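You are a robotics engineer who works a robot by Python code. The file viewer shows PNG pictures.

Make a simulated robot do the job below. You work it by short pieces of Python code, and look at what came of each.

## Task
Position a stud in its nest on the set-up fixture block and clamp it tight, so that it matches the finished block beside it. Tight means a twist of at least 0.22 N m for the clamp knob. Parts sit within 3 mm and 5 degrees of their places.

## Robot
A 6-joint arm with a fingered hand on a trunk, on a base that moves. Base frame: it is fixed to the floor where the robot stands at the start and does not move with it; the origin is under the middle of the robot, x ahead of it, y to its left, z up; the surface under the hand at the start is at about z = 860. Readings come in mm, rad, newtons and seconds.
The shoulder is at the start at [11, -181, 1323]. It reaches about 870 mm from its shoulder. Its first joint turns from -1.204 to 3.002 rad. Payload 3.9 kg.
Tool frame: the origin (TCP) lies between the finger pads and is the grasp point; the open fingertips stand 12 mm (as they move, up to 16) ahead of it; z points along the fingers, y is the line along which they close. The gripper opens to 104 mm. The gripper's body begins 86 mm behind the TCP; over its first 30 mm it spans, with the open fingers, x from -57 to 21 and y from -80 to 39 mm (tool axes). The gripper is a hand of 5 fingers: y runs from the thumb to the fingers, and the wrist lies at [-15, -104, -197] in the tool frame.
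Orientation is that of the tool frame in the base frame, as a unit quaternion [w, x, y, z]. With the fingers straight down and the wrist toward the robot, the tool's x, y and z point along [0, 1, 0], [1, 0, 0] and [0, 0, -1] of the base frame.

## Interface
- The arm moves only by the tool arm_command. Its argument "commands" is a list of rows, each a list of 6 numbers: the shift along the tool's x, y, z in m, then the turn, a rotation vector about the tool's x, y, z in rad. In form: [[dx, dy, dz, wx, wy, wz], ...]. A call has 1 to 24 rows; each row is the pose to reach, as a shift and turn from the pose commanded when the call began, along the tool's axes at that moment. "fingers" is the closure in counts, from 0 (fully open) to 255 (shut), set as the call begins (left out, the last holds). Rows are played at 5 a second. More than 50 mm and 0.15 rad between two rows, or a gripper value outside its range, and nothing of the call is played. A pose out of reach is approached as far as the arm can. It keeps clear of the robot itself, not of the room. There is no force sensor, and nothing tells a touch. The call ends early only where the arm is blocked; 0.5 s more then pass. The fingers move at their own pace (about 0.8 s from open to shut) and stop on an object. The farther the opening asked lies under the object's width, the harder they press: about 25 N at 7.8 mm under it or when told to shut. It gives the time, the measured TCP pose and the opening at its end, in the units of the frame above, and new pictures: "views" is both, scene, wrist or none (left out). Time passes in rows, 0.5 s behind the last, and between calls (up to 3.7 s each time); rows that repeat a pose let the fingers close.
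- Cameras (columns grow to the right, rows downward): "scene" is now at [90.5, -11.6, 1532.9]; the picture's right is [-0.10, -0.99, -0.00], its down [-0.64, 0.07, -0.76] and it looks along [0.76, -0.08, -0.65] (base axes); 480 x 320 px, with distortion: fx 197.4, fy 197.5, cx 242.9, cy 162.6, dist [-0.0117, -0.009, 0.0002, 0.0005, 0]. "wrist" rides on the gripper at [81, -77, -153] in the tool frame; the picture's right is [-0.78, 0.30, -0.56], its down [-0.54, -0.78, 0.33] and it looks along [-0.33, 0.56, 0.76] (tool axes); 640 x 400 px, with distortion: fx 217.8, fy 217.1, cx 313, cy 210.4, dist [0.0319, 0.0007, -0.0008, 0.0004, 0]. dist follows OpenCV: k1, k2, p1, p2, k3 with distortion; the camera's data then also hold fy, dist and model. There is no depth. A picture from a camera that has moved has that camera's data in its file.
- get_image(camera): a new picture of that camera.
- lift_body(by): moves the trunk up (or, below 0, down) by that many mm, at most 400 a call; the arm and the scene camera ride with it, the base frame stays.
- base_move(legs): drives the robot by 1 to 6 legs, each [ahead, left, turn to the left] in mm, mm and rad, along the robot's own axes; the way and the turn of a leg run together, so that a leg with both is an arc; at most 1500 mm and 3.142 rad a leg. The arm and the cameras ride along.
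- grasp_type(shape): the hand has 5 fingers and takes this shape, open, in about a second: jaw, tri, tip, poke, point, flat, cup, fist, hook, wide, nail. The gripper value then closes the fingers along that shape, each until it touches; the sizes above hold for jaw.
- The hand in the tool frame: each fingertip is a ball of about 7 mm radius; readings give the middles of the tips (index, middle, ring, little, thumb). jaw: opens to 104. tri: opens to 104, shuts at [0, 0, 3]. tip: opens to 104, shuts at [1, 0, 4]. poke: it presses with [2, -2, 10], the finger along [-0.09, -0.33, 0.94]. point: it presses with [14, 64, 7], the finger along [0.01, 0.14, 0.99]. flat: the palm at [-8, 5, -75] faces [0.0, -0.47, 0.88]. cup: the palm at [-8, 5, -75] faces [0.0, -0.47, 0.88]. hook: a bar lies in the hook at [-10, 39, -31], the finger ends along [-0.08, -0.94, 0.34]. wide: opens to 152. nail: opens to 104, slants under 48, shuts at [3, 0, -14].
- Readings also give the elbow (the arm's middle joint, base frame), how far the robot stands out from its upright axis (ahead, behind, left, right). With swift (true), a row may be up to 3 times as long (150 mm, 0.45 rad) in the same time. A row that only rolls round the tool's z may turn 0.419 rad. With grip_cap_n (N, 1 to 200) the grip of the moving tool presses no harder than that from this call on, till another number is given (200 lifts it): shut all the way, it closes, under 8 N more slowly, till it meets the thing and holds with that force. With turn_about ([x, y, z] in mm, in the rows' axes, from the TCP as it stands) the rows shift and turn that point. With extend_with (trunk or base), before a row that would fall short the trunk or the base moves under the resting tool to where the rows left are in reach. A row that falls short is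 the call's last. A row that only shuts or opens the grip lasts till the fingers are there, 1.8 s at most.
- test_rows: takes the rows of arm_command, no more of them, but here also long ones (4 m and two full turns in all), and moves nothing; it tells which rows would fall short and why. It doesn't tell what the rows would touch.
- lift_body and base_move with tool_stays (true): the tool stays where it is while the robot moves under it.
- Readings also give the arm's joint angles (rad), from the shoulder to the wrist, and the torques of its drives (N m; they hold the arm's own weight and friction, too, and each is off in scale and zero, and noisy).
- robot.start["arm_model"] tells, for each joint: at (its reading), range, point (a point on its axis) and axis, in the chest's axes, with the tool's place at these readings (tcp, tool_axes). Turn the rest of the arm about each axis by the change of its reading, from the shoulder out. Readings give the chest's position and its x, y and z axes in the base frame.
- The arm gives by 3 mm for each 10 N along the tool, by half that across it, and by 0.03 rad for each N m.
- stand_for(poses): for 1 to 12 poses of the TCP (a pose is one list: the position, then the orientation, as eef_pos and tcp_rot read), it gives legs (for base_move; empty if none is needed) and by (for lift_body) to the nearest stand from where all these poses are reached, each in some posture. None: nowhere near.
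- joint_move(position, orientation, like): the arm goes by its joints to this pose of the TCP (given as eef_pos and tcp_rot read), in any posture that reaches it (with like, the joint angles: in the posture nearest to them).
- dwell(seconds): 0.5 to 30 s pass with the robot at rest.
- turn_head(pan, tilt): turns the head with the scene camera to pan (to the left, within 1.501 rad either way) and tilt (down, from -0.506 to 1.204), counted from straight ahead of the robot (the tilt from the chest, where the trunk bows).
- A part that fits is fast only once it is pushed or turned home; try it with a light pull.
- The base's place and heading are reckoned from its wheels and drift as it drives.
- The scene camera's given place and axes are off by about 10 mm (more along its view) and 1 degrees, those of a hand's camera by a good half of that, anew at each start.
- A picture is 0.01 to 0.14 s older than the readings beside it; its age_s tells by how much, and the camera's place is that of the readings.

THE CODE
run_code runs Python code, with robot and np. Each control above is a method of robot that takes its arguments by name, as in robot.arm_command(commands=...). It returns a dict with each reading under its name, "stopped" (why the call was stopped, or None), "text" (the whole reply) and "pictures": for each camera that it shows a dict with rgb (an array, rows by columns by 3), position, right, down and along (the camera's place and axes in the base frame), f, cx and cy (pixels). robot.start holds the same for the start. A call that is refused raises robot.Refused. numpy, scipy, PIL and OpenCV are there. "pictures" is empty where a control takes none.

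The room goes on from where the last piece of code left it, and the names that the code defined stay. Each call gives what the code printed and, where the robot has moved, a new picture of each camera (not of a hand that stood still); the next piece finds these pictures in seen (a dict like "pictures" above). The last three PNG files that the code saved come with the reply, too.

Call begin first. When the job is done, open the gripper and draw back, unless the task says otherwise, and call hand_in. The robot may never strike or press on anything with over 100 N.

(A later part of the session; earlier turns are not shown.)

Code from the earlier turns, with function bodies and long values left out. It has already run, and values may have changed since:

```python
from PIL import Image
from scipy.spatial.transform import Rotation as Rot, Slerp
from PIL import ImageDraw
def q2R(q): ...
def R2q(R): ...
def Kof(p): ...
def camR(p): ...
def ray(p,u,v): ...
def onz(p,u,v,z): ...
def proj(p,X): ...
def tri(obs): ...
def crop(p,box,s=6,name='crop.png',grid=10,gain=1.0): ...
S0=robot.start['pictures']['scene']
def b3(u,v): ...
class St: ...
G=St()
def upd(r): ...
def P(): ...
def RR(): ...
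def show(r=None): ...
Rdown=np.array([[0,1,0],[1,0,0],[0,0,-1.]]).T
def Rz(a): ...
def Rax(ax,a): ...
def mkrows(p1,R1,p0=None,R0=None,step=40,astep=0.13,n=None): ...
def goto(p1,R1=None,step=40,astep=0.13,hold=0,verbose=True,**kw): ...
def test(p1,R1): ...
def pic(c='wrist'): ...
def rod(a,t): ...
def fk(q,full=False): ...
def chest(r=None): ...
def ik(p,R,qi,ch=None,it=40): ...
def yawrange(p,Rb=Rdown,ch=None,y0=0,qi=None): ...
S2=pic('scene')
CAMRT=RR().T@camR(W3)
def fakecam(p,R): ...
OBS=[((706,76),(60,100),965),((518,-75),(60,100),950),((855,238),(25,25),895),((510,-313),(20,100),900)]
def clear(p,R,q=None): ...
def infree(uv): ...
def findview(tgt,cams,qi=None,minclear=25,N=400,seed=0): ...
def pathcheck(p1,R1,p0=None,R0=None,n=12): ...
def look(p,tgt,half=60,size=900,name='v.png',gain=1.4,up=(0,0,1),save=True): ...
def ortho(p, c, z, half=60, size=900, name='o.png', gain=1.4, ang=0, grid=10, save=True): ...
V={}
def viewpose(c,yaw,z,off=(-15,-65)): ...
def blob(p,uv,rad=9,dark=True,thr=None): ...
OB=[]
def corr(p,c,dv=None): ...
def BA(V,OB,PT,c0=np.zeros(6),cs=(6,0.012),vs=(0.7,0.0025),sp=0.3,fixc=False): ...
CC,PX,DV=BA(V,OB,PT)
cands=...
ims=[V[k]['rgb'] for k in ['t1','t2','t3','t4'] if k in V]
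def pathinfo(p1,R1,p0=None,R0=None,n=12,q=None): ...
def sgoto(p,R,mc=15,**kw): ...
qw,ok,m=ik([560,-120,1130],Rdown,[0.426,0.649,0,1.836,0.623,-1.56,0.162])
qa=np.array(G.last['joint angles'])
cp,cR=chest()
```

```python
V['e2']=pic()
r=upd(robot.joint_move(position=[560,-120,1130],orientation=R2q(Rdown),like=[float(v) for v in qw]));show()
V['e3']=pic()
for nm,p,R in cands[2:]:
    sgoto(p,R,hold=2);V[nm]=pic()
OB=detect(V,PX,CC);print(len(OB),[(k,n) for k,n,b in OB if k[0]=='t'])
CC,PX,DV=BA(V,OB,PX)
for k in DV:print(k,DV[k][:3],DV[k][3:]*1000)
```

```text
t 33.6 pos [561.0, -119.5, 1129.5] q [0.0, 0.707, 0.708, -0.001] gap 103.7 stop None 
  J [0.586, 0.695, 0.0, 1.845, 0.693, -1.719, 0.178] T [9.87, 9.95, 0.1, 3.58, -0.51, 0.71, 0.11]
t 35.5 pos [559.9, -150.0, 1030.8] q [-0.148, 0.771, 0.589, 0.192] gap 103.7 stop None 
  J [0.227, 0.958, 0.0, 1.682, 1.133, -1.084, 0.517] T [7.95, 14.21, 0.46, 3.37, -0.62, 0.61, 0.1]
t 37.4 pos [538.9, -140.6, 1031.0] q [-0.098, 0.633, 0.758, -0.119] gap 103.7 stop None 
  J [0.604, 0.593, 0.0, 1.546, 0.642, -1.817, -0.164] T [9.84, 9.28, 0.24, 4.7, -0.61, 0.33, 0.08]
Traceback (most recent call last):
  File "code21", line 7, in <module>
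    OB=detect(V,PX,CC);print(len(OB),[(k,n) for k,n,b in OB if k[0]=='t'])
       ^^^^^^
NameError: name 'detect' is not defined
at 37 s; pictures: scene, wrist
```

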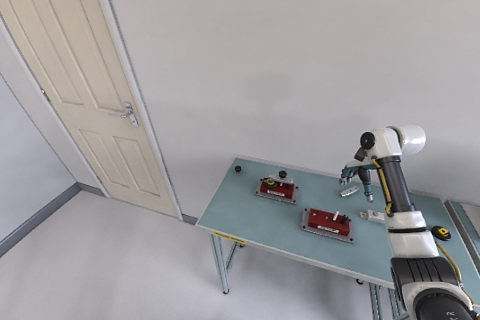

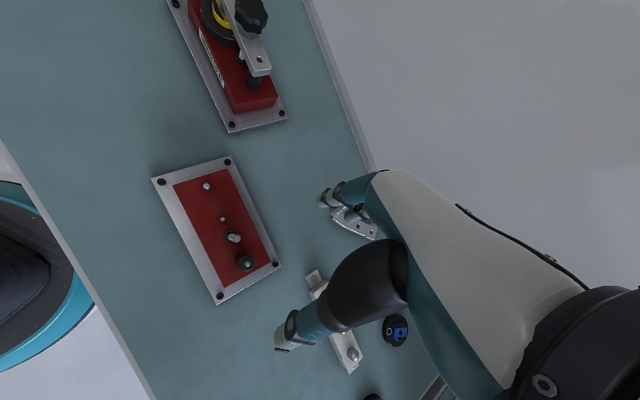

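```python
def detect(V,PX,c,keys=None,tol=6):
    OB=[]
    for k,p in V.items():
        if keys and k not in keys: continue
        pc=corr(p,c)
        for n,X in PX.items():
            if (X-p['position'])@p['along']<50: continue
            uv=proj(pc,X)[0];b=None
            for rad in (12,8,16,6):
                b=blob(p,uv,rad=rad)
                if b is not None: break
            if b is not None and np.linalg.norm(b-uv)<tol: OB.append((k,n,b))
    return OB
OB=detect(V,PX,CC);print(len(OB),[(k,n) for k,n,b in OB if k[0] in 'te'])
CC,PX,DV=BA(V,OB,PX,sp=0.15,vs=(0.6,0.002))
for k in DV:print(k,DV[k][:3],DV[k][3:]*1000)
```

```text
92 [('t1', 'f1'), ('t1', 'f2'), ('t1', 'f3'), ('t1', 'f4'), ('t1', 's1'), ('t1', 's2'), ('t1', 's3'), ('e1', 'f1'), ('e1', 'f3'), ('e1', 'f4'), ('e1', 's1'), ('e1', 's2'), ('e1', 's3'), ('e1', 's4'), ('e2', 'f1'), ('e2', 'f3'), ('e2', 'f4'), ('e2', 's1'), ('e2', 's2'), ('e2', 's3'), ('e2', 's4'), ('e3', 'f1'), ('e3', 'f3'), ('e3', 'f4'), ('e3', 's1'), ('e3', 's2'), ('e3', 's3'), ('e3', 's4'), ('t3', 'f1'), ('t3', 'f3'), ('t3', 'f4'), ('t3', 's1'), ('t3', 's2'), ('t4', 'f3'), ('t4', 'f4'), ('t4', 's1'), ('t4', 's2'), ('t4', 's3'), ('t4', 's4')]
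rms px 0.2270794842947602 c [ 1.611 -2.763  7.786 -0.003  0.001  0.007] sd [0.795 0.695 1.081 0.002 0.002 0.002]
f1 [703.991 154.986 872.409] [0.864 0.876 1.542]
f2 [770.666 120.715 886.266] [1.085 0.907 1.718]
f3 [713.299 -25.158 871.415] [0.696 0.65  1.344]
f4 [638.596   8.115 871.71 ] [0.56  0.551 1.285]
s1 [593.489 -24.23  871.707] [0.489 0.484 1.246]
s2 [518.89    9.116 871.211] [0.468 0.489 1.194]
s3 [ 528.081 -172.061  869.484] [0.545 0.58  1.276]
s4 [ 453.028 -138.584  870.212] [0.533 0.567 1.372]
b0 [-0.27  -0.077  0.351] [ 0.89  -1.096  1.206]
b1 [-0.188 -0.65  -0.401] [-0.369  0.054  0.213]
b2 [-0.327  0.491  0.062] [-1.132 -3.221 -0.147]
b3 [ 0.287 -0.057  1.809] [2.573 1.344 2.443]
b4 [ 0.217 -0.228  0.466] [0.832 1.51  0.008]
b5 [ 0.249 -0.099 -1.111] [ 0.941  0.326 -0.592]
b6 [-0.533 -0.236 -0.038] [ 0.066 -0.233  0.237]
e1 [0.217 0.199 1.35 ] [-0.185 -0.209 -1.522]
e2 [-0.326 -0.112 -0.261] [-1.693 -0.69  -0.8  ]
e3 [-0.219 -0.152 -0.504] [-1.057 -0.637 -0.777]
t1 [0.334 0.572 0.109] [-1.333  2.419  2.445]
t3 [ 0.567 -0.235 -0.967] [-0.232  1.272 -0.632]
t4 [-0.006  0.432  0.36 ] [ 0.933 -1.001 -0.77 ]
w3 [-0.153  0.072 -0.135] [-0.249 -0.22   0.294]
w4 [ 0.157  0.107 -0.357] [ 0.158  0.189 -0.829]
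at 37 s; pictures: none, as the robot has not moved
```

```python
OB=[o for o in OB if o[1]!='f2'];PX.pop('f2')
CC,PX,DV=BA(V,OB,PX,sp=0.15,vs=(0.6,0.002))
VC={k:corr(V[k],CC,DV.get(k)) for k in V}
def overlay(p,pts,box,s=6,name='a.png',gain=1.5,rad=None,grid=10):
    I=crop(p,box,s,name,gain=gain,grid=grid);d=ImageDraw.Draw(I);x0,y0=max(int(box[0]),0),max(int(box[1]),0)
    for i,X in enumerate(pts):
        uv=proj(p,X)[0];U=(uv[0]-x0+.5)*s;W=(uv[1]-y0+.5)*s
        d.ellipse([U-2,W-2,U+2,W+2],fill=(255,0,255))
        if rad:
            v=np.array(X)-p['position'];v/=np.linalg.norm(v);a=np.cross(v,[0,0,1.]);a/=np.linalg.norm(a);b=np.cross(v,a)
            c=proj(p,[X+rad*(np.cos(t)*a+np.sin(t)*b) for t in np.linspace(0,6.3,40)]);d.line([((u-x0+.5)*s,(w-y0+.5)*s) for u,w in c],fill=(0,255,0))
    I.save(name)
p=corr(V['b5'],CC);tips=[p['tcp']+p['R']@np.array(t) for t in G.last['fingertips']]
overlay(p,tips,(260,170,400,370),5,rad=7)
for k in V:
    p=V[k];print(k,p['R'].T@(p['position']-p['tcp']),Rot.from_matrix(CAMRT.T@p['R'].T@camR(p)).as_rotvec()*1000)
```

```text
rms px 0.19818816274988862 c [ 1.649 -2.714  7.831 -0.002  0.001  0.007] sd [0.791 0.69  1.077 0.002 0.002 0.002]
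f1 [704.095 155.201 872.047] [0.858 0.875 1.511]
f3 [713.3   -25.105 871.282] [0.693 0.647 1.327]
f4 [638.593   8.159 871.521] [0.558 0.549 1.274]
s1 [593.467 -24.216 871.56 ] [0.488 0.482 1.239]
s2 [518.843   9.114 871.045] [0.467 0.487 1.19 ]
s3 [ 528.046 -171.981  869.716] [0.544 0.579 1.263]
s4 [ 453.03  -138.607  870.22 ] [0.533 0.566 1.367]
b0 [  80.813  -75.172 -152.3  ] [-1.03   1.454  0.86 ]
b1 [  81.908  -77.185 -153.4  ] [ 3.159  0.981 -0.808]
b2 [  82.41   -75.004 -154.364] [-2.017  2.781  2.026]
b3 [  80.694  -76.538 -152.602] [ 0.478  0.139 -2.235]
b4 [  83.128  -75.717 -152.683] [-2.14   0.031 -0.505]
b5 [  81.863  -76.636 -153.82 ] [-0.776  1.446  0.612]
b6 [  81.005  -75.01  -151.971] [-2.403  0.217 -1.729]
w3 [  81.637  -76.756 -151.588] [ 0. -0. -0.]
w4 [  81.825  -78.17  -151.595] [-0.004  0.459  1.307]
w5 [  81.865  -74.436 -152.866] [-3.737  1.291 -0.388]
t1 [  82.18   -78.409 -153.234] [ 1.057 -1.905 -0.38 ]
e1 [  81.533  -77.117 -152.159] [ 1.479 -0.246  0.603]
e2 [  82.051  -75.601 -154.524] [-0.197  2.749 -0.115]
e3 [  82.19   -76.201 -153.809] [-1.357  2.516  1.81 ]
t3 [  82.801  -78.195 -153.653] [ 0.012 -0.399 -0.635]
t4 [  79.775  -75.259 -151.855] [-0.321 -0.158  0.842]
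at 37 s; pictures: a.png
```

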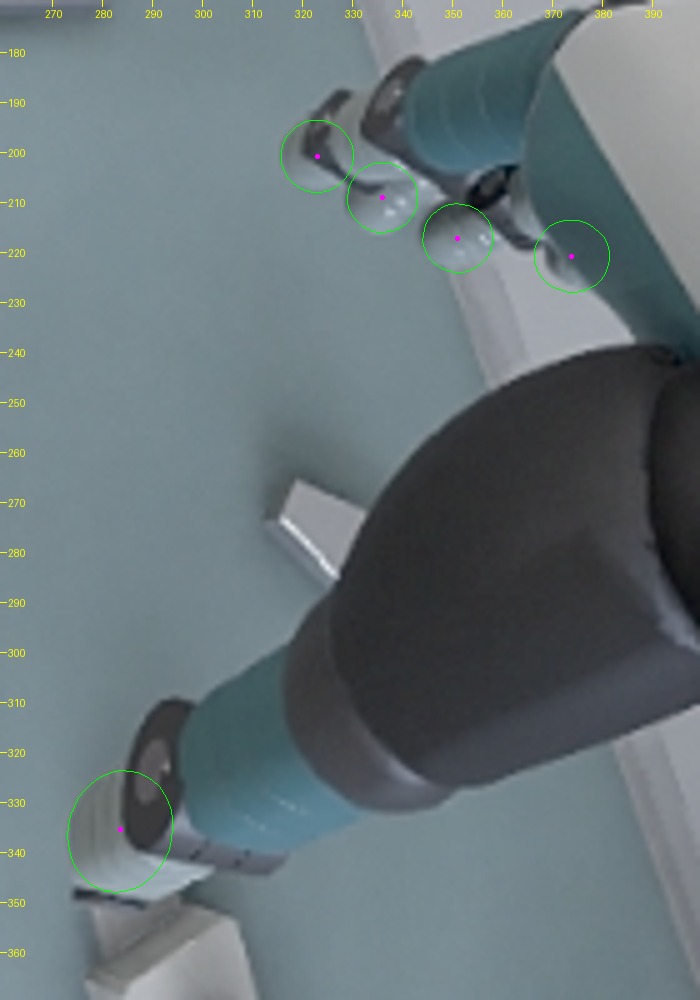

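```python
for k,nm in [('b0','a.png'),('b2','b.png'),('t1','c.png')]:
    uv=proj(VC[k],[[540,-35,900],[500,-130,930]]);c=uv.mean(0)
    crop(V[k],(c[0]-70,c[1]-60,c[0]+70,c[1]+60),8,nm,gain=1.4)
```

```text
at 37 s; pictures: a.png, b.png, c.png
```

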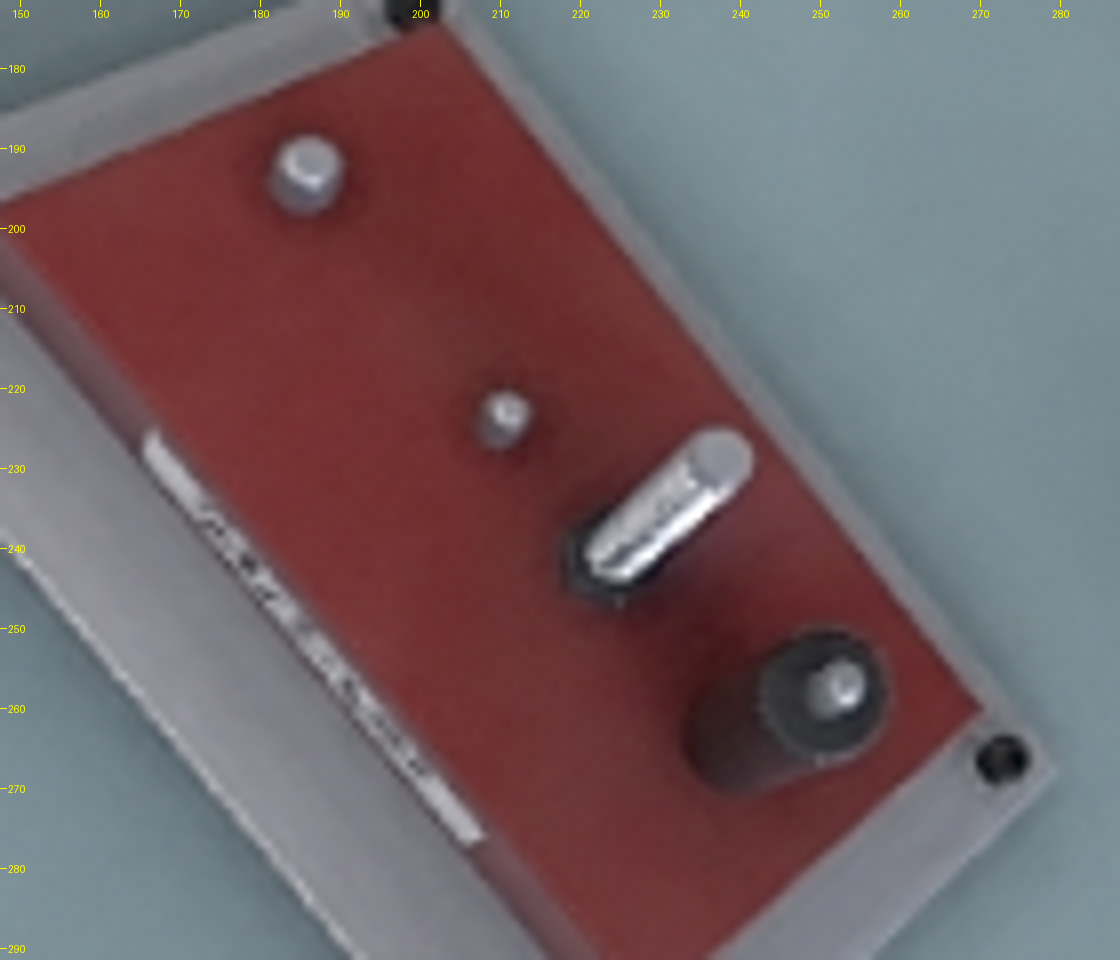

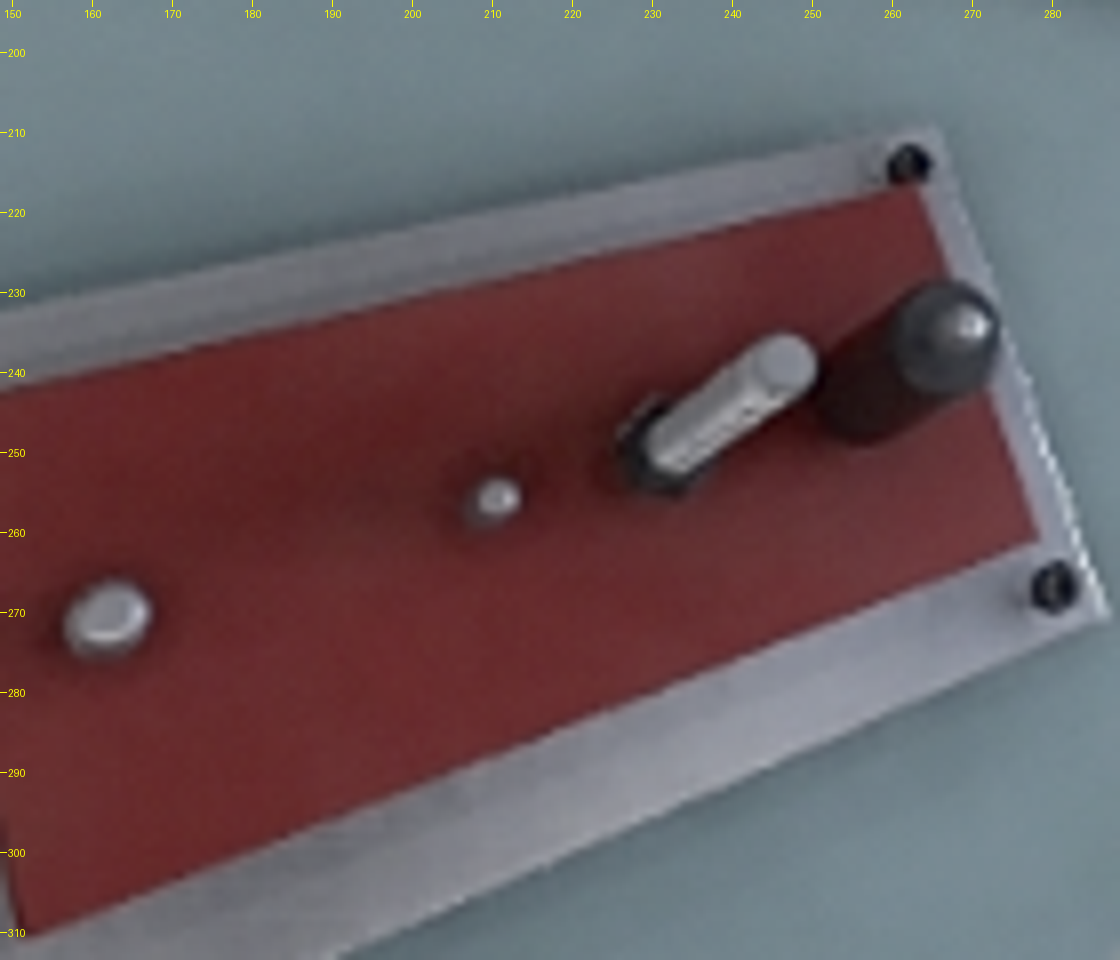

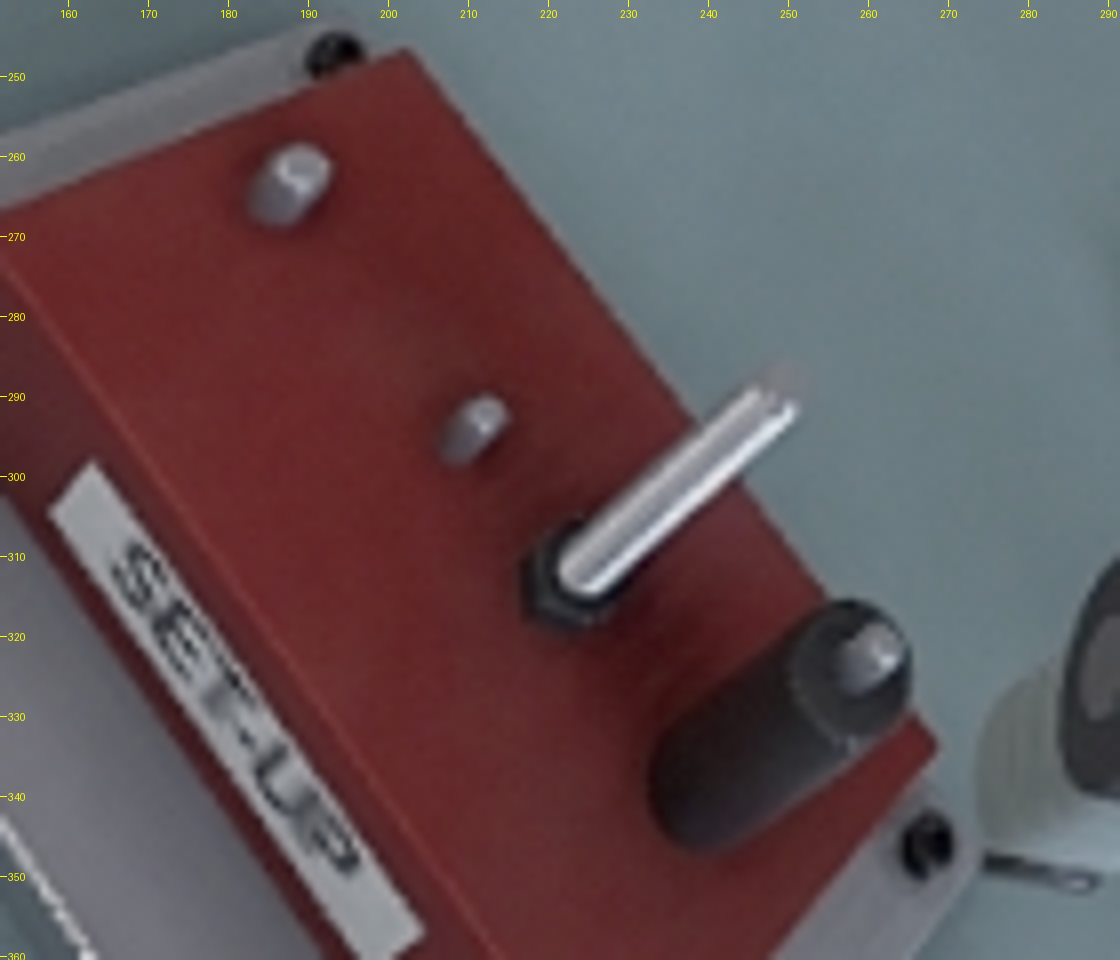

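```python
F={}
obs=dict(big=[('b0',186.2,191.6),('b2',162.8,269.7),('t1',189.6,261.0)],
 small=[('b0',211.2,222.6),('b2',211.0,255.5),('t1',212.7,291.7)],
 post=[('b0',237.5,228.8),('b2',246.6,239.0),('t1',249.3,288.5)],
 heelpin=[('b0',253.0,256.6),('b2',269.7,234.0),('t1',261.4,321.5)],
 heel=[('b0',250.4,258.3),('b2',266.5,235.7),('t1',257.8,324.2)],
 cornerFR=[('b0',270.3,260.2),('b2',263.0,216.7),('t1',268.8,333.5)],
 cornerFL=[('b0',202.0,174.0),('t1',202.3,246.3)])
for n,o in obs.items():
    F[n],e=tri([(VC[k],u,v) for k,u,v in o]);print(n,F[n],e)
print(np.linalg.norm((F['big']-F['small'])[:2]),np.linalg.norm((F['post']-F['small'])[:2]),np.linalg.norm((F['post']-F['heelpin'])[:2]))
d=F['big']-F['heelpin'];print(np.degrees(np.arctan2(d[1],d[0])))
def wire(p,cyls,box,s=6,name='a.png',gain=1.5,segs=(),grid=10):
    I=crop(p,box,s,name,gain=gain,grid=grid);d=ImageDraw.Draw(I);x0,y0=max(int(box[0]),0),max(int(box[1]),0)
    for c in cyls:
        X,r=np.array(c[0],float),c[1];ax=np.array(c[2],float) if len(c)>2 else np.array([0,0,1.])
        a=np.cross(ax,[1,0.3,0]);a/=np.linalg.norm(a);b=np.cross(ax,a)
        pts=proj(p,[X+r*(np.cos(t)*a+np.sin(t)*b) for t in np.linspace(0,2*np.pi,48)])
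        d.line([((u-x0+.5)*s,(w-y0+.5)*s) for u,w in pts],fill=(0,255,0))
    for sg in segs:
        pts=proj(p,sg);d.line([((u-x0+.5)*s,(w-y0+.5)*s) for u,w in pts],fill=(0,255,255))
    I.save(name);return I
cy=[(F['big'],3.5),(F['small'],2.5),(F['post'],4),(F['heelpin'],2.5),(F['heel'],9)]
for k,nm in [('b6','a.png'),('t4','b.png')]:
    c=proj(VC[k],[F['big'],F['heel']]).mean(0);wire(VC[k],cy,(c[0]-50,c[1]-70,c[0]+50,c[1]+70),7,nm)
```

```text
big [544.917 -33.122 908.831] [[0.2, -0.0], [-0.3, 0.4], [0.2, 0.1]]
small [527.356 -72.058 908.882] [[0.1, 0.1], [-0.1, 0.1], [0.0, -0.1]]
post [517.413 -94.417 955.367] [[-0.1, -0.1], [-0.1, 0.1], [0.2, 0.1]]
heelpin [ 504.659 -123.81   940.941] [[-0.0, 0.5], [-0.3, 0.1], [0.3, -0.4]]
heel [ 504.876 -123.849  933.217] [[0.1, -0.1], [0.1, -0.0], [-0.2, 0.0]]
cornerFR [ 524.745 -155.79   898.135] [[-0.0, -0.1], [0.1, -0.1], [-0.1, 0.0]]
cornerFL [577.939 -32.506 900.635] [[0.1, 0.1], [-0.0, -0.1]]
42.7125840366439 24.471053386472907 32.04043943178454
66.06293146069933
at 37 s; pictures: a.png, b.png
```

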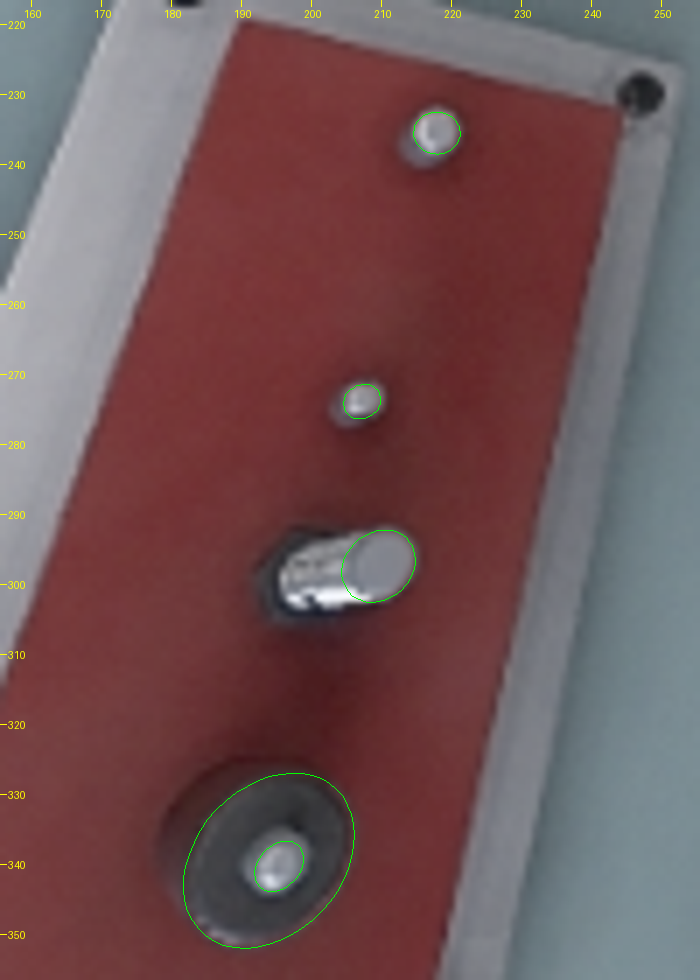

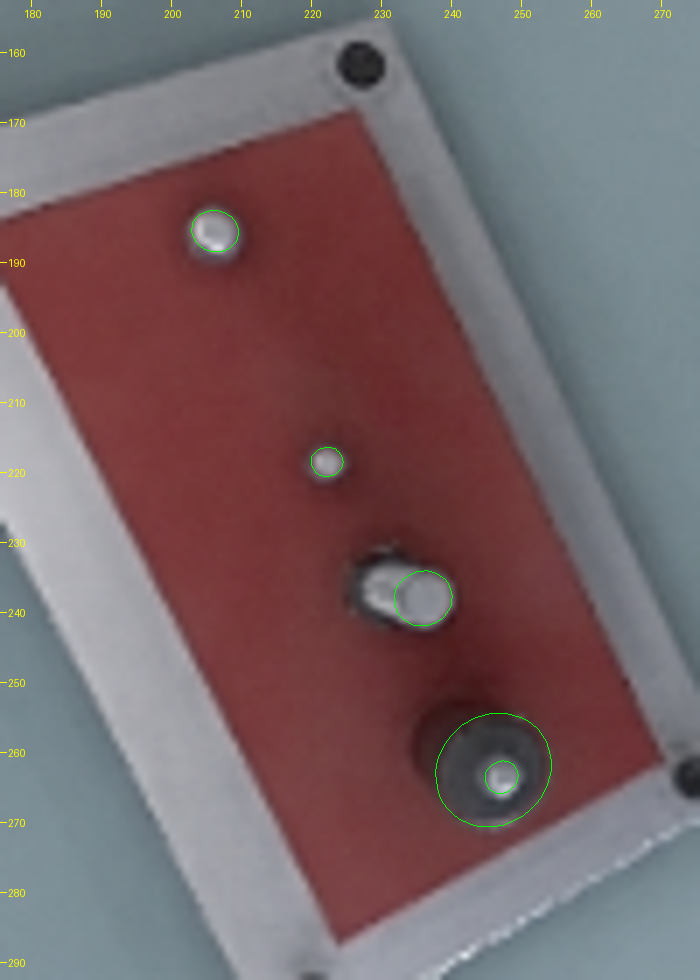

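```python
PX0={k:v.copy() for k,v in PX.items()};F0={k:v.copy() for k,v in F.items()}
sgoto([540,-130,1080],Rdown)
r=upd(robot.base_move(legs=[[-35,-160,0]]));print(r['text'])
OBS[:]=[((704,66),(55,95),980),((523,-81),(55,95),960),((852,230),(25,25),895),((512,-322),(20,100),905)]
p,R=viewpose([510,-320],-20,960,(0,-70));print(pathinfo(p+[0,0,40],R))
sgoto(p+[0,0,40],R,hold=2);U={};U['r0']=pic()
```

```text
t 38.6 pos [539.9, -130.3, 1078.6] q [-0.002, 0.708, 0.706, 0.0] gap 103.7 stop None 
  J [0.375, 0.805, 0.0, 1.901, 0.759, -1.532, 0.243] T [8.35, 11.92, -0.07, 3.6, -0.59, 0.6, 0.08]
clock: 41.1
eef_pos: [507.2, -285.8, 1078.8]
tcp_rot: [-0.002, 0.706, 0.708, 0.0]
finger_gap: 103.7
shape: jaw
fingertips: [[5.6, 57.6, 2.8], [-11.6, 59.3, 3.6], [-29.0, 58.9, -0.2], [-43.1, 56.7, -18.0], [0.2, -59.3, 2.5]]
joint angles: [0.375, 0.806, 0.0, 1.901, 0.761, -1.534, 0.243]
joint torques: [8.36, 11.35, -0.12, 3.96, -0.73, 0.47, 0.14]
elbow: [133.2, -288.9, 1118.9]
trunk travel left (down, up): [-422.0, 35.0]
robot x, y, heading: [7.0, 126.1, 0.011]
stands out: [573.0, 305.0, 290.0, 499.0]
chest position: [-22.1, 122.6, 1319.3]
chest axes: [[0.9999, 0.0113, -0.0047], [-0.0113, 0.9999, 0.0035], [0.0048, -0.0035, 1.0]]
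head pan, tilt: [-0.101, 0.696]
(np.float64(88.53490012440962), np.float64(0.507707175863557), array([ 0.153,  0.922,  0.   ,  1.714,  0.645, -1.231,  0.493]))
t 42.6 pos [484.1, -385.8, 1000.1] q [0.0, 0.82, 0.572, -0.002] gap 103.7 stop None 
  J [0.14, 0.934, 0.0, 1.73, 0.644, -1.234, 0.511] T [7.37, 14.42, 0.26, 3.88, -0.94, 0.45, 0.06]
at 43 s; pictures: scene, wrist
```

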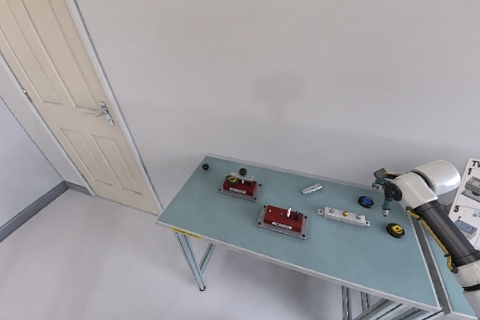

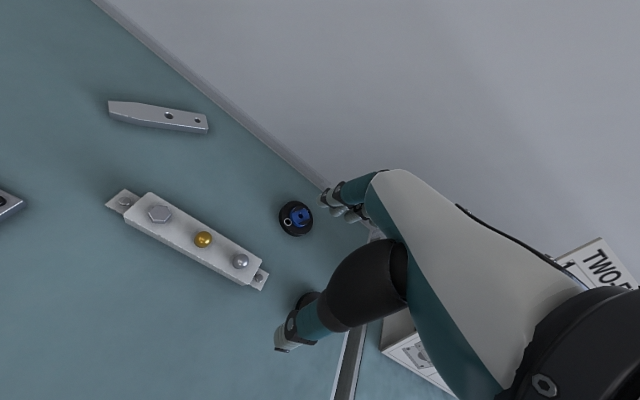

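```python
print('poster',onz(S0,*b3(1205,728),860),tri([(S0,*b3(1288,480)),(S2,*[479,160])]) if 0 else onz(S0,*b3(1288,480),1050))
R=Rz(-24)@Rax([0,1,0],-20)@Rdown
p=np.array([470,-400,950.]);print(pathinfo(p,R),proj(fakecam(p,R),[[492,-360,900],[435,-480,875]]))
sgoto(p,R,hold=2);U['r1']=pic()
p,R=viewpose([435,-480],-24,935,(-5,-50));print(pathinfo(p,R),proj(fakecam(p,R),[[492,-360,900],[435,-480,875]]))
sgoto(p,R,hold=2);U['n0']=pic()
UC={k:corr(U[k],CC) for k in U}
look(UC['r1'],[505,-335,895],55,name='a.png')
ortho(UC['n0'],[435,-480],872,45,name='b.png')
ortho(UC['r0'],[510,-320],900,75,name='c.png')
```

```text
poster [ 380.99  -614.966  860.   ] [ 602.07  -796.632 1050.   ]
(np.float64(36.60778432451803), np.float64(0.7430557817825421), array([-0.231,  0.921,  0.   ,  1.722,  0.11 , -0.67 ,  0.989])) [[241.448 250.268]
 [331.615 316.713]]
t 44.6 pos [473.0, -402.3, 949.4] q [0.147, 0.826, 0.536, 0.095] gap 103.7 stop None 
  J [-0.229, 0.922, 0.0, 1.719, 0.105, -0.668, 0.993] T [4.95, 13.82, 0.15, 2.9, -0.82, 0.37, 0.04]
(np.float64(34.547467110296836), np.float64(0.8136287194702323), array([-0.194,  1.217,  0.   ,  1.419,  0.987, -0.715,  0.428])) [[ 84.53  126.639]
 [242.756 234.142]]
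t 46.6 pos [409.7, -523.0, 933.2] q [-0.001, 0.838, 0.546, 0.0] gap 103.7 stop None 
  J [-0.229, 1.241, 0.0, 1.435, 0.993, -0.689, 0.454] T [4.78, 19.74, -0.34, 1.67, -0.84, 0.6, 0.1]
at 47 s; pictures: scene, wrist, a.png, b.png, c.png
```

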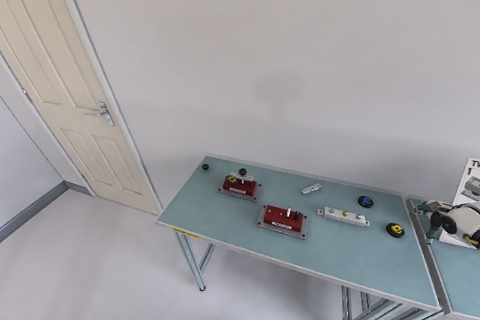

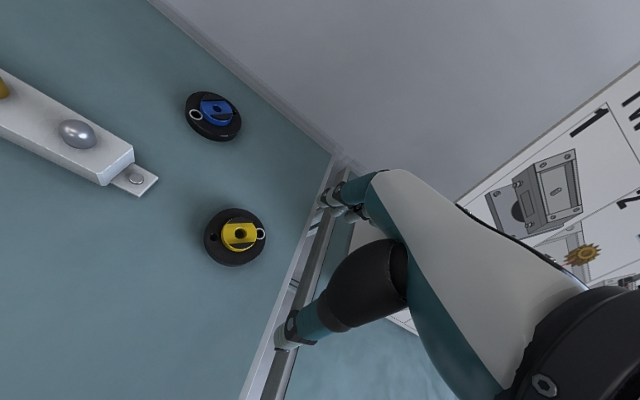

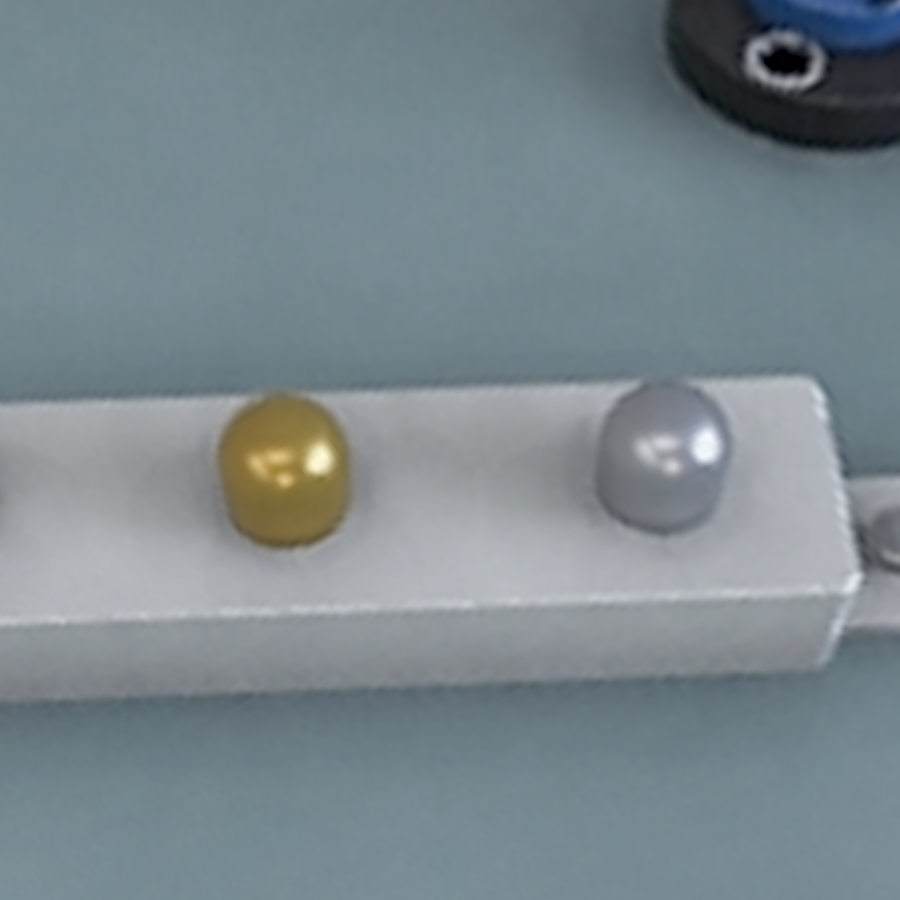

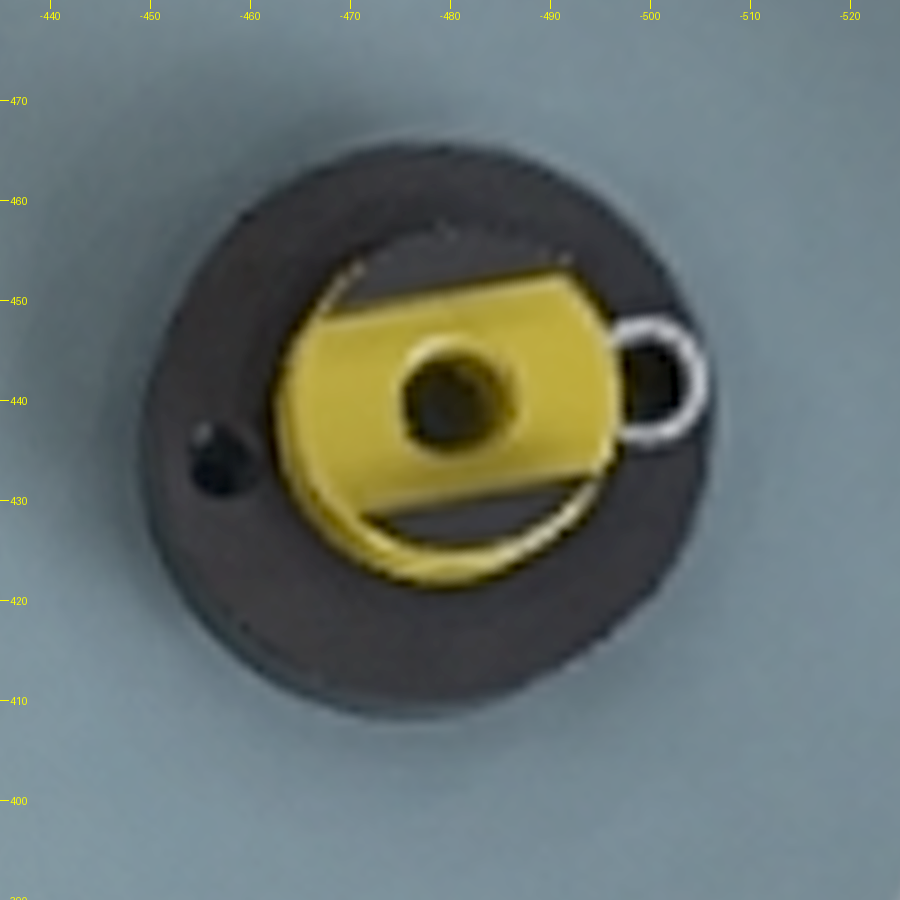

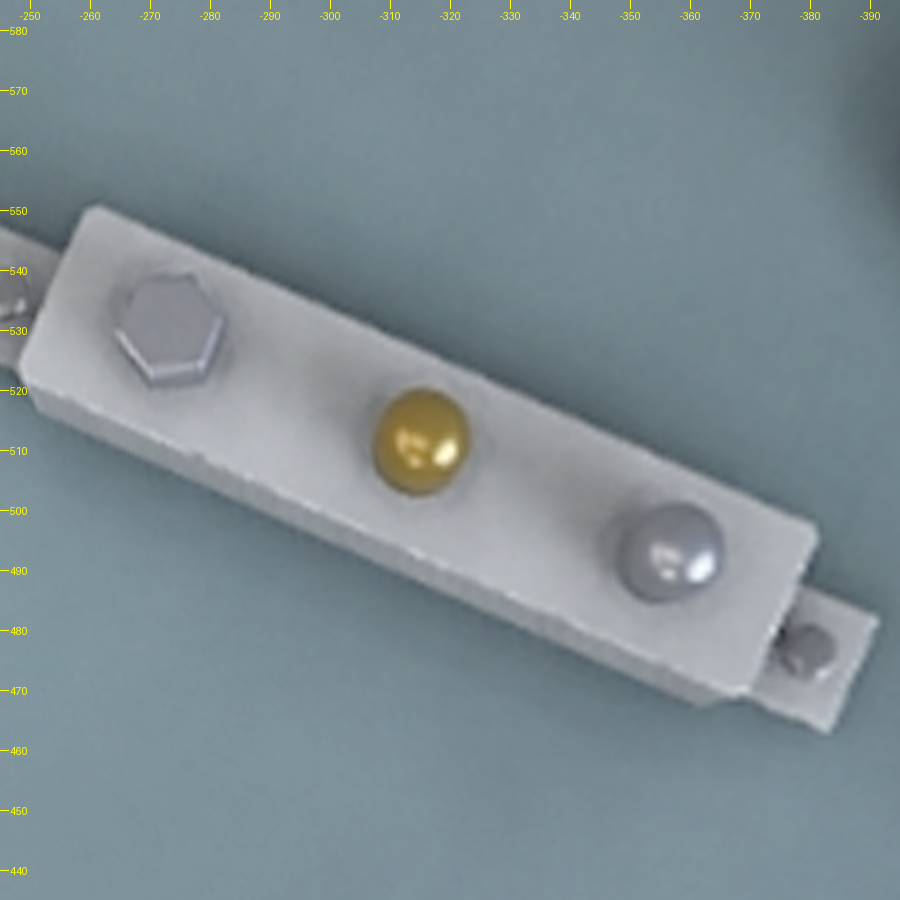

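```python
OBS.append(((480,-870),(140,210),1130))
p,R=viewpose([435,-480],-60,960,(20,-20));print(pathinfo(p,R),proj(fakecam(p,R),[[492,-360,900],[435,-480,875]]))
sgoto(p,R,hold=2);U['n1']=pic()
Z6=[0.]*6
FT={}
for sh in ['tri','tip']:
    upd(robot.grasp_type(shape=sh));FT[sh]=[]
    for c in [0,50,90,120,150,180,200,220,240,255]:
        r=upd(robot.arm_command(commands=[Z6]*2,fingers=c));FT[sh].append((c,r['finger_gap'],r['fingertips']));print(sh,c,r['finger_gap'],r['fingertips'])
        if c in(120,200):U[sh+str(c)]=pic()
Image.fromarray(np.vstack([np.hstack([U[s+c]['rgb'][120:400,200:520] for c in ['120','200']]) for s in ['tri','tip']])).resize((1280,1120),Image.LANCZOS).save('a.png')
upd(robot.grasp_type(shape='tri'));show()
```

```text
(np.float64(25.611150985147106), np.float64(0.7512536492872446), array([ 0.088,  0.958,  0.   ,  1.477,  0.396, -1.256,  1.063])) [[ 40.873 309.863]
 [249.085 273.566]]
t 48.0 pos [427.7, -506.9, 961.9] q [-0.001, 0.966, 0.26, 0.004] gap 103.7 stop None 
  J [0.052, 0.993, 0.0, 1.506, 0.426, -1.25, 1.098] T [6.26, 16.88, 0.12, 3.36, -1.17, 0.22, 0.16]
tri 0 102.2 [[8.4, 57.8, 3.0], [-8.9, 59.6, 4.1], [-24.8, -7.6, -55.3], [-35.9, -7.5, -61.9], [0.8, -60.7, 1.8]]
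tri 50 85.7 [[9.6, 49.1, 3.8], [-9.0, 49.7, 4.6], [-24.8, -7.6, -55.3], [-35.9, -7.5, -61.9], [-0.2, -50.0, 3.0]]
tri 90 66.8 [[9.0, 39.8, 4.1], [-8.5, 39.9, 4.2], [-24.8, -7.6, -55.3], [-35.8, -7.1, -60.5], [0.5, -41.1, 3.1]]
tri 120 54.6 [[8.7, 35.3, 4.0], [-8.4, 34.4, 4.0], [-24.8, -7.6, -55.3], [-35.5, -8.3, -62.8], [0.4, -35.4, 3.0]]
tri 150 42.4 [[8.7, 28.9, 3.7], [-8.7, 28.3, 4.2], [-24.8, -7.6, -55.3], [-36.5, -7.8, -60.6], [0.0, -28.5, 3.1]]
tri 180 30.3 [[8.9, 21.9, 4.4], [-9.5, 21.5, 4.4], [-24.8, -7.6, -55.3], [-37.1, -8.1, -61.8], [0.1, -23.4, 3.0]]
tri 200 20.1 [[8.7, 17.8, 5.1], [-9.2, 19.5, 3.5], [-24.7, -7.1, -55.9], [-35.7, -7.9, -61.5], [-0.3, -17.6, 3.0]]
tri 220 11.8 [[8.8, 12.6, 3.9], [-9.4, 13.5, 4.2], [-25.0, -6.2, -55.6], [-37.7, -8.3, -62.1], [-0.2, -13.3, 2.5]]
tri 240 6.3 [[7.7, 10.2, 3.8], [-9.3, 10.0, 4.2], [-25.0, -6.2, -55.6], [-37.7, -8.3, -62.1], [-0.6, -9.9, 2.4]]
tri 255 0.0 [[8.9, 4.6, 2.8], [-8.5, 3.2, 2.3], [-25.7, -6.4, -60.2], [-35.8, -8.2, -65.5], [0.9, 0.1, 0.8]]
tip 0 98.0 [[0.2, 58.3, 1.9], [-9.0, -4.9, -46.9], [-22.9, -7.6, -55.9], [-35.6, -8.2, -61.4], [-0.6, -59.1, 0.8]]
tip 50 84.5 [[0.1, 48.4, 3.9], [-9.0, -4.9, -46.9], [-24.6, -6.9, -56.5], [-35.6, -8.2, -61.4], [0.1, -50.2, 3.4]]
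tip 90 68.9 [[-0.1, 40.4, 3.4], [-9.0, -4.9, -46.9], [-24.5, -6.2, -55.2], [-35.8, -7.3, -61.2], [-0.6, -42.0, 3.0]]
tip 120 54.3 [[-0.3, 33.4, 3.5], [-9.0, -4.9, -46.9], [-24.5, -6.2, -55.2], [-36.5, -7.4, -61.5], [-0.1, -34.5, 2.8]]
tip 150 40.3 [[0.3, 28.1, 3.6], [-9.0, -4.9, -46.9], [-24.5, -6.2, -55.2], [-35.7, -7.3, -61.9], [0.1, -28.8, 3.5]]
tip 180 29.4 [[0.7, 21.7, 3.8], [-9.0, -4.9, -46.9], [-24.5, -6.2, -55.2], [-35.7, -7.3, -61.9], [0.7, -23.2, 3.0]]
tip 200 18.9 [[-0.5, 16.2, 3.9], [-9.0, -4.9, -46.9], [-25.0, -7.4, -55.6], [-35.7, -7.3, -61.9], [-0.4, -16.0, 3.1]]
tip 220 12.5 [[1.1, 12.6, 4.3], [-8.4, -4.2, -48.0], [-25.0, -7.4, -55.6], [-35.7, -7.3, -61.9], [-0.3, -12.1, 3.2]]
tip 240 7.3 [[1.1, 10.0, 4.0], [-8.7, -4.7, -47.5], [-24.7, -6.5, -54.7], [-35.7, -7.3, -61.9], [0.0, -10.4, 3.3]]
tip 255 0.0 [[2.2, 3.1, 4.0], [-8.4, -4.4, -51.9], [-24.2, -7.1, -59.8], [-36.1, -7.9, -64.8], [-3.8, -2.9, 2.4]]
t 73.2 pos [427.6, -506.9, 962.1] q [-0.001, 0.966, 0.26, 0.003] gap 94.5 stop None 
  J [0.052, 0.993, 0.0, 1.508, 0.426, -1.25, 1.094] T [5.92, 17.36, -0.31, 3.74, -1.06, 0.22, 0.14]
at 73 s; pictures: scene, wrist, a.png
```

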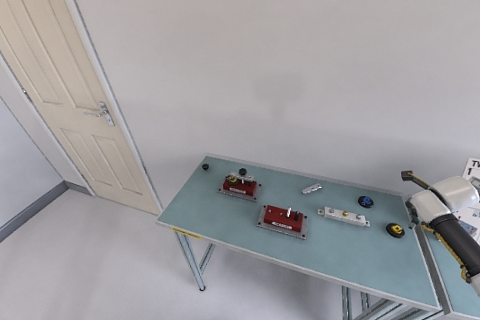

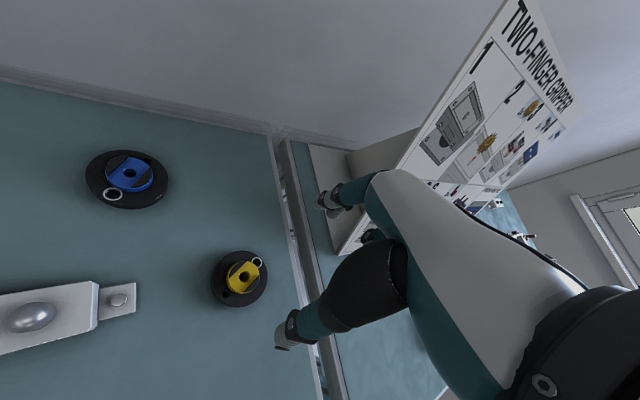

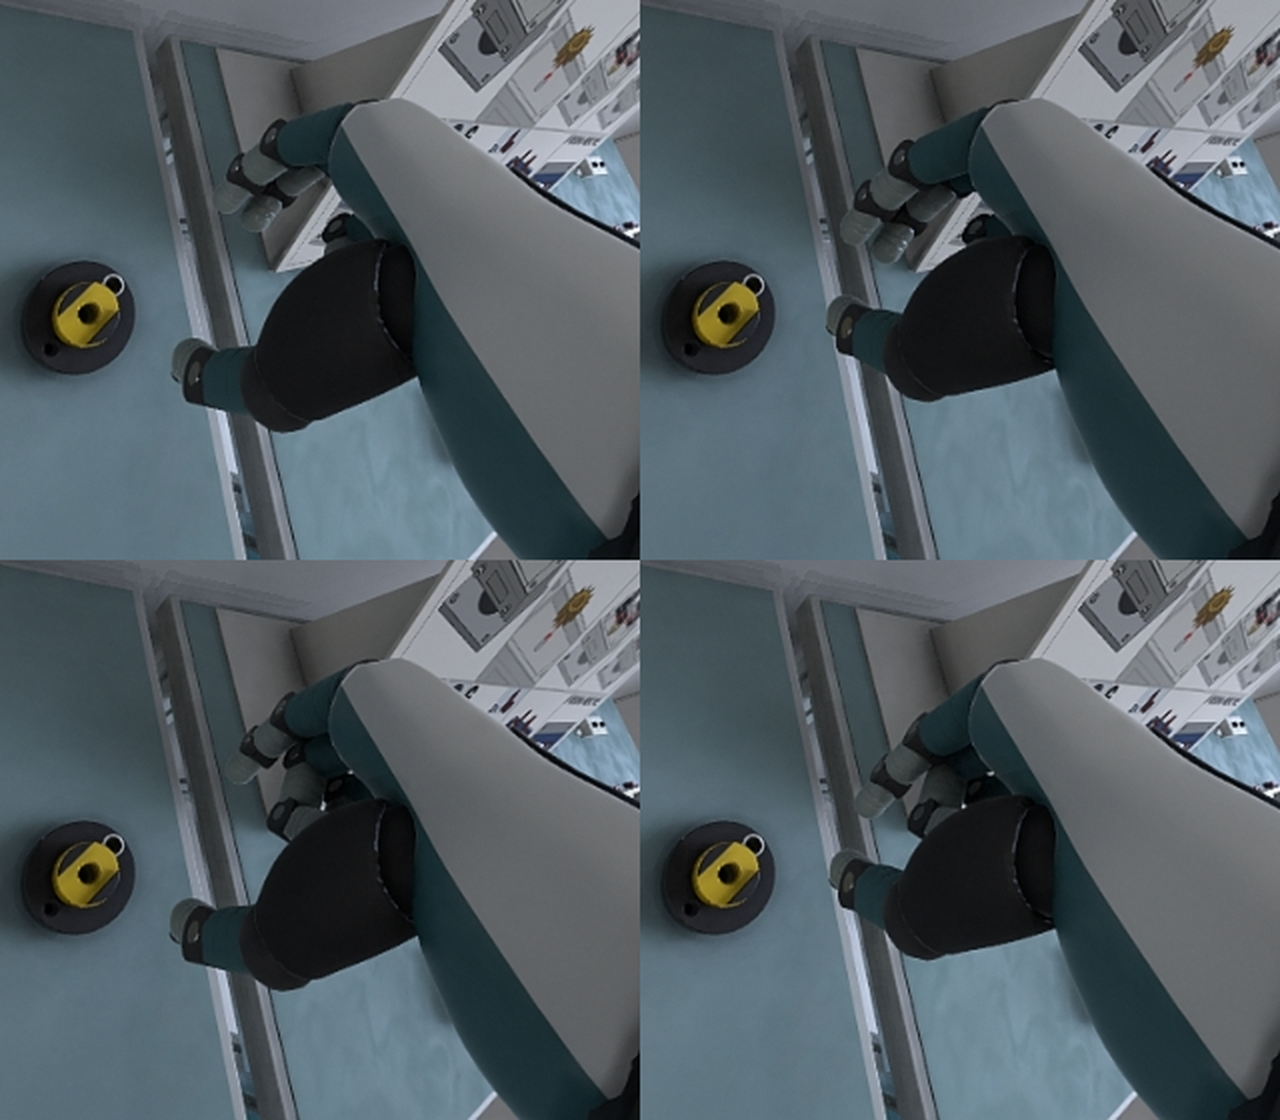

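```python
UC={k:corr(U[k],CC) for k in U}
def toolcam(p):
    # camera in tool frame (mean mounting)
    o=dict(p);o.pop('raw',None);o['position']=CT_p;o['right'],o['down'],o['along']=CT_R.T;return o
ps=[];rs=[]
for D_ in (V,U):
    for k,p in D_.items():
        if k[:2] in('tr','ti'):continue
        pc=corr(p,CC);ps.append(p['R'].T@(pc['position']-p['tcp']));rs.append(p['R'].T@camR(pc))
CT_p=np.mean(ps,0);CT_R=Rot.from_matrix(np.array(rs)).mean().as_matrix();print(CT_p,np.std(ps,0))
pt=toolcam(U['tip120'])
for uv in [(335,250),(336,255),(345,238),(342,226),(350,215)]:
    d=ray(pt,*uv);print(uv,CT_p+d*(-9-CT_p[0])/d[0])
overlay(pt,[np.array(t) for t in FT['tip'][3][2]],(270,170,400,340),6,'a.png',rad=7)
crop(U['n0'],(195,197,275,277),11,'b.png',gain=1.7);crop(U['n1'],(200,240,280,320),11,'c.png',gain=1.7)
```

```text
[  79.269  -69.41  -148.768] [0.738 1.084 0.839]
(335, 250) [ -9.      6.756 -16.428]
(336, 255) [ -9.      1.71  -19.503]
(345, 238) [ -9.     15.399 -25.598]
(342, 226) [ -9.     29.691 -17.333]
(350, 215) [ -9.     38.541 -24.688]
at 73 s; pictures: a.png, b.png, c.png
```

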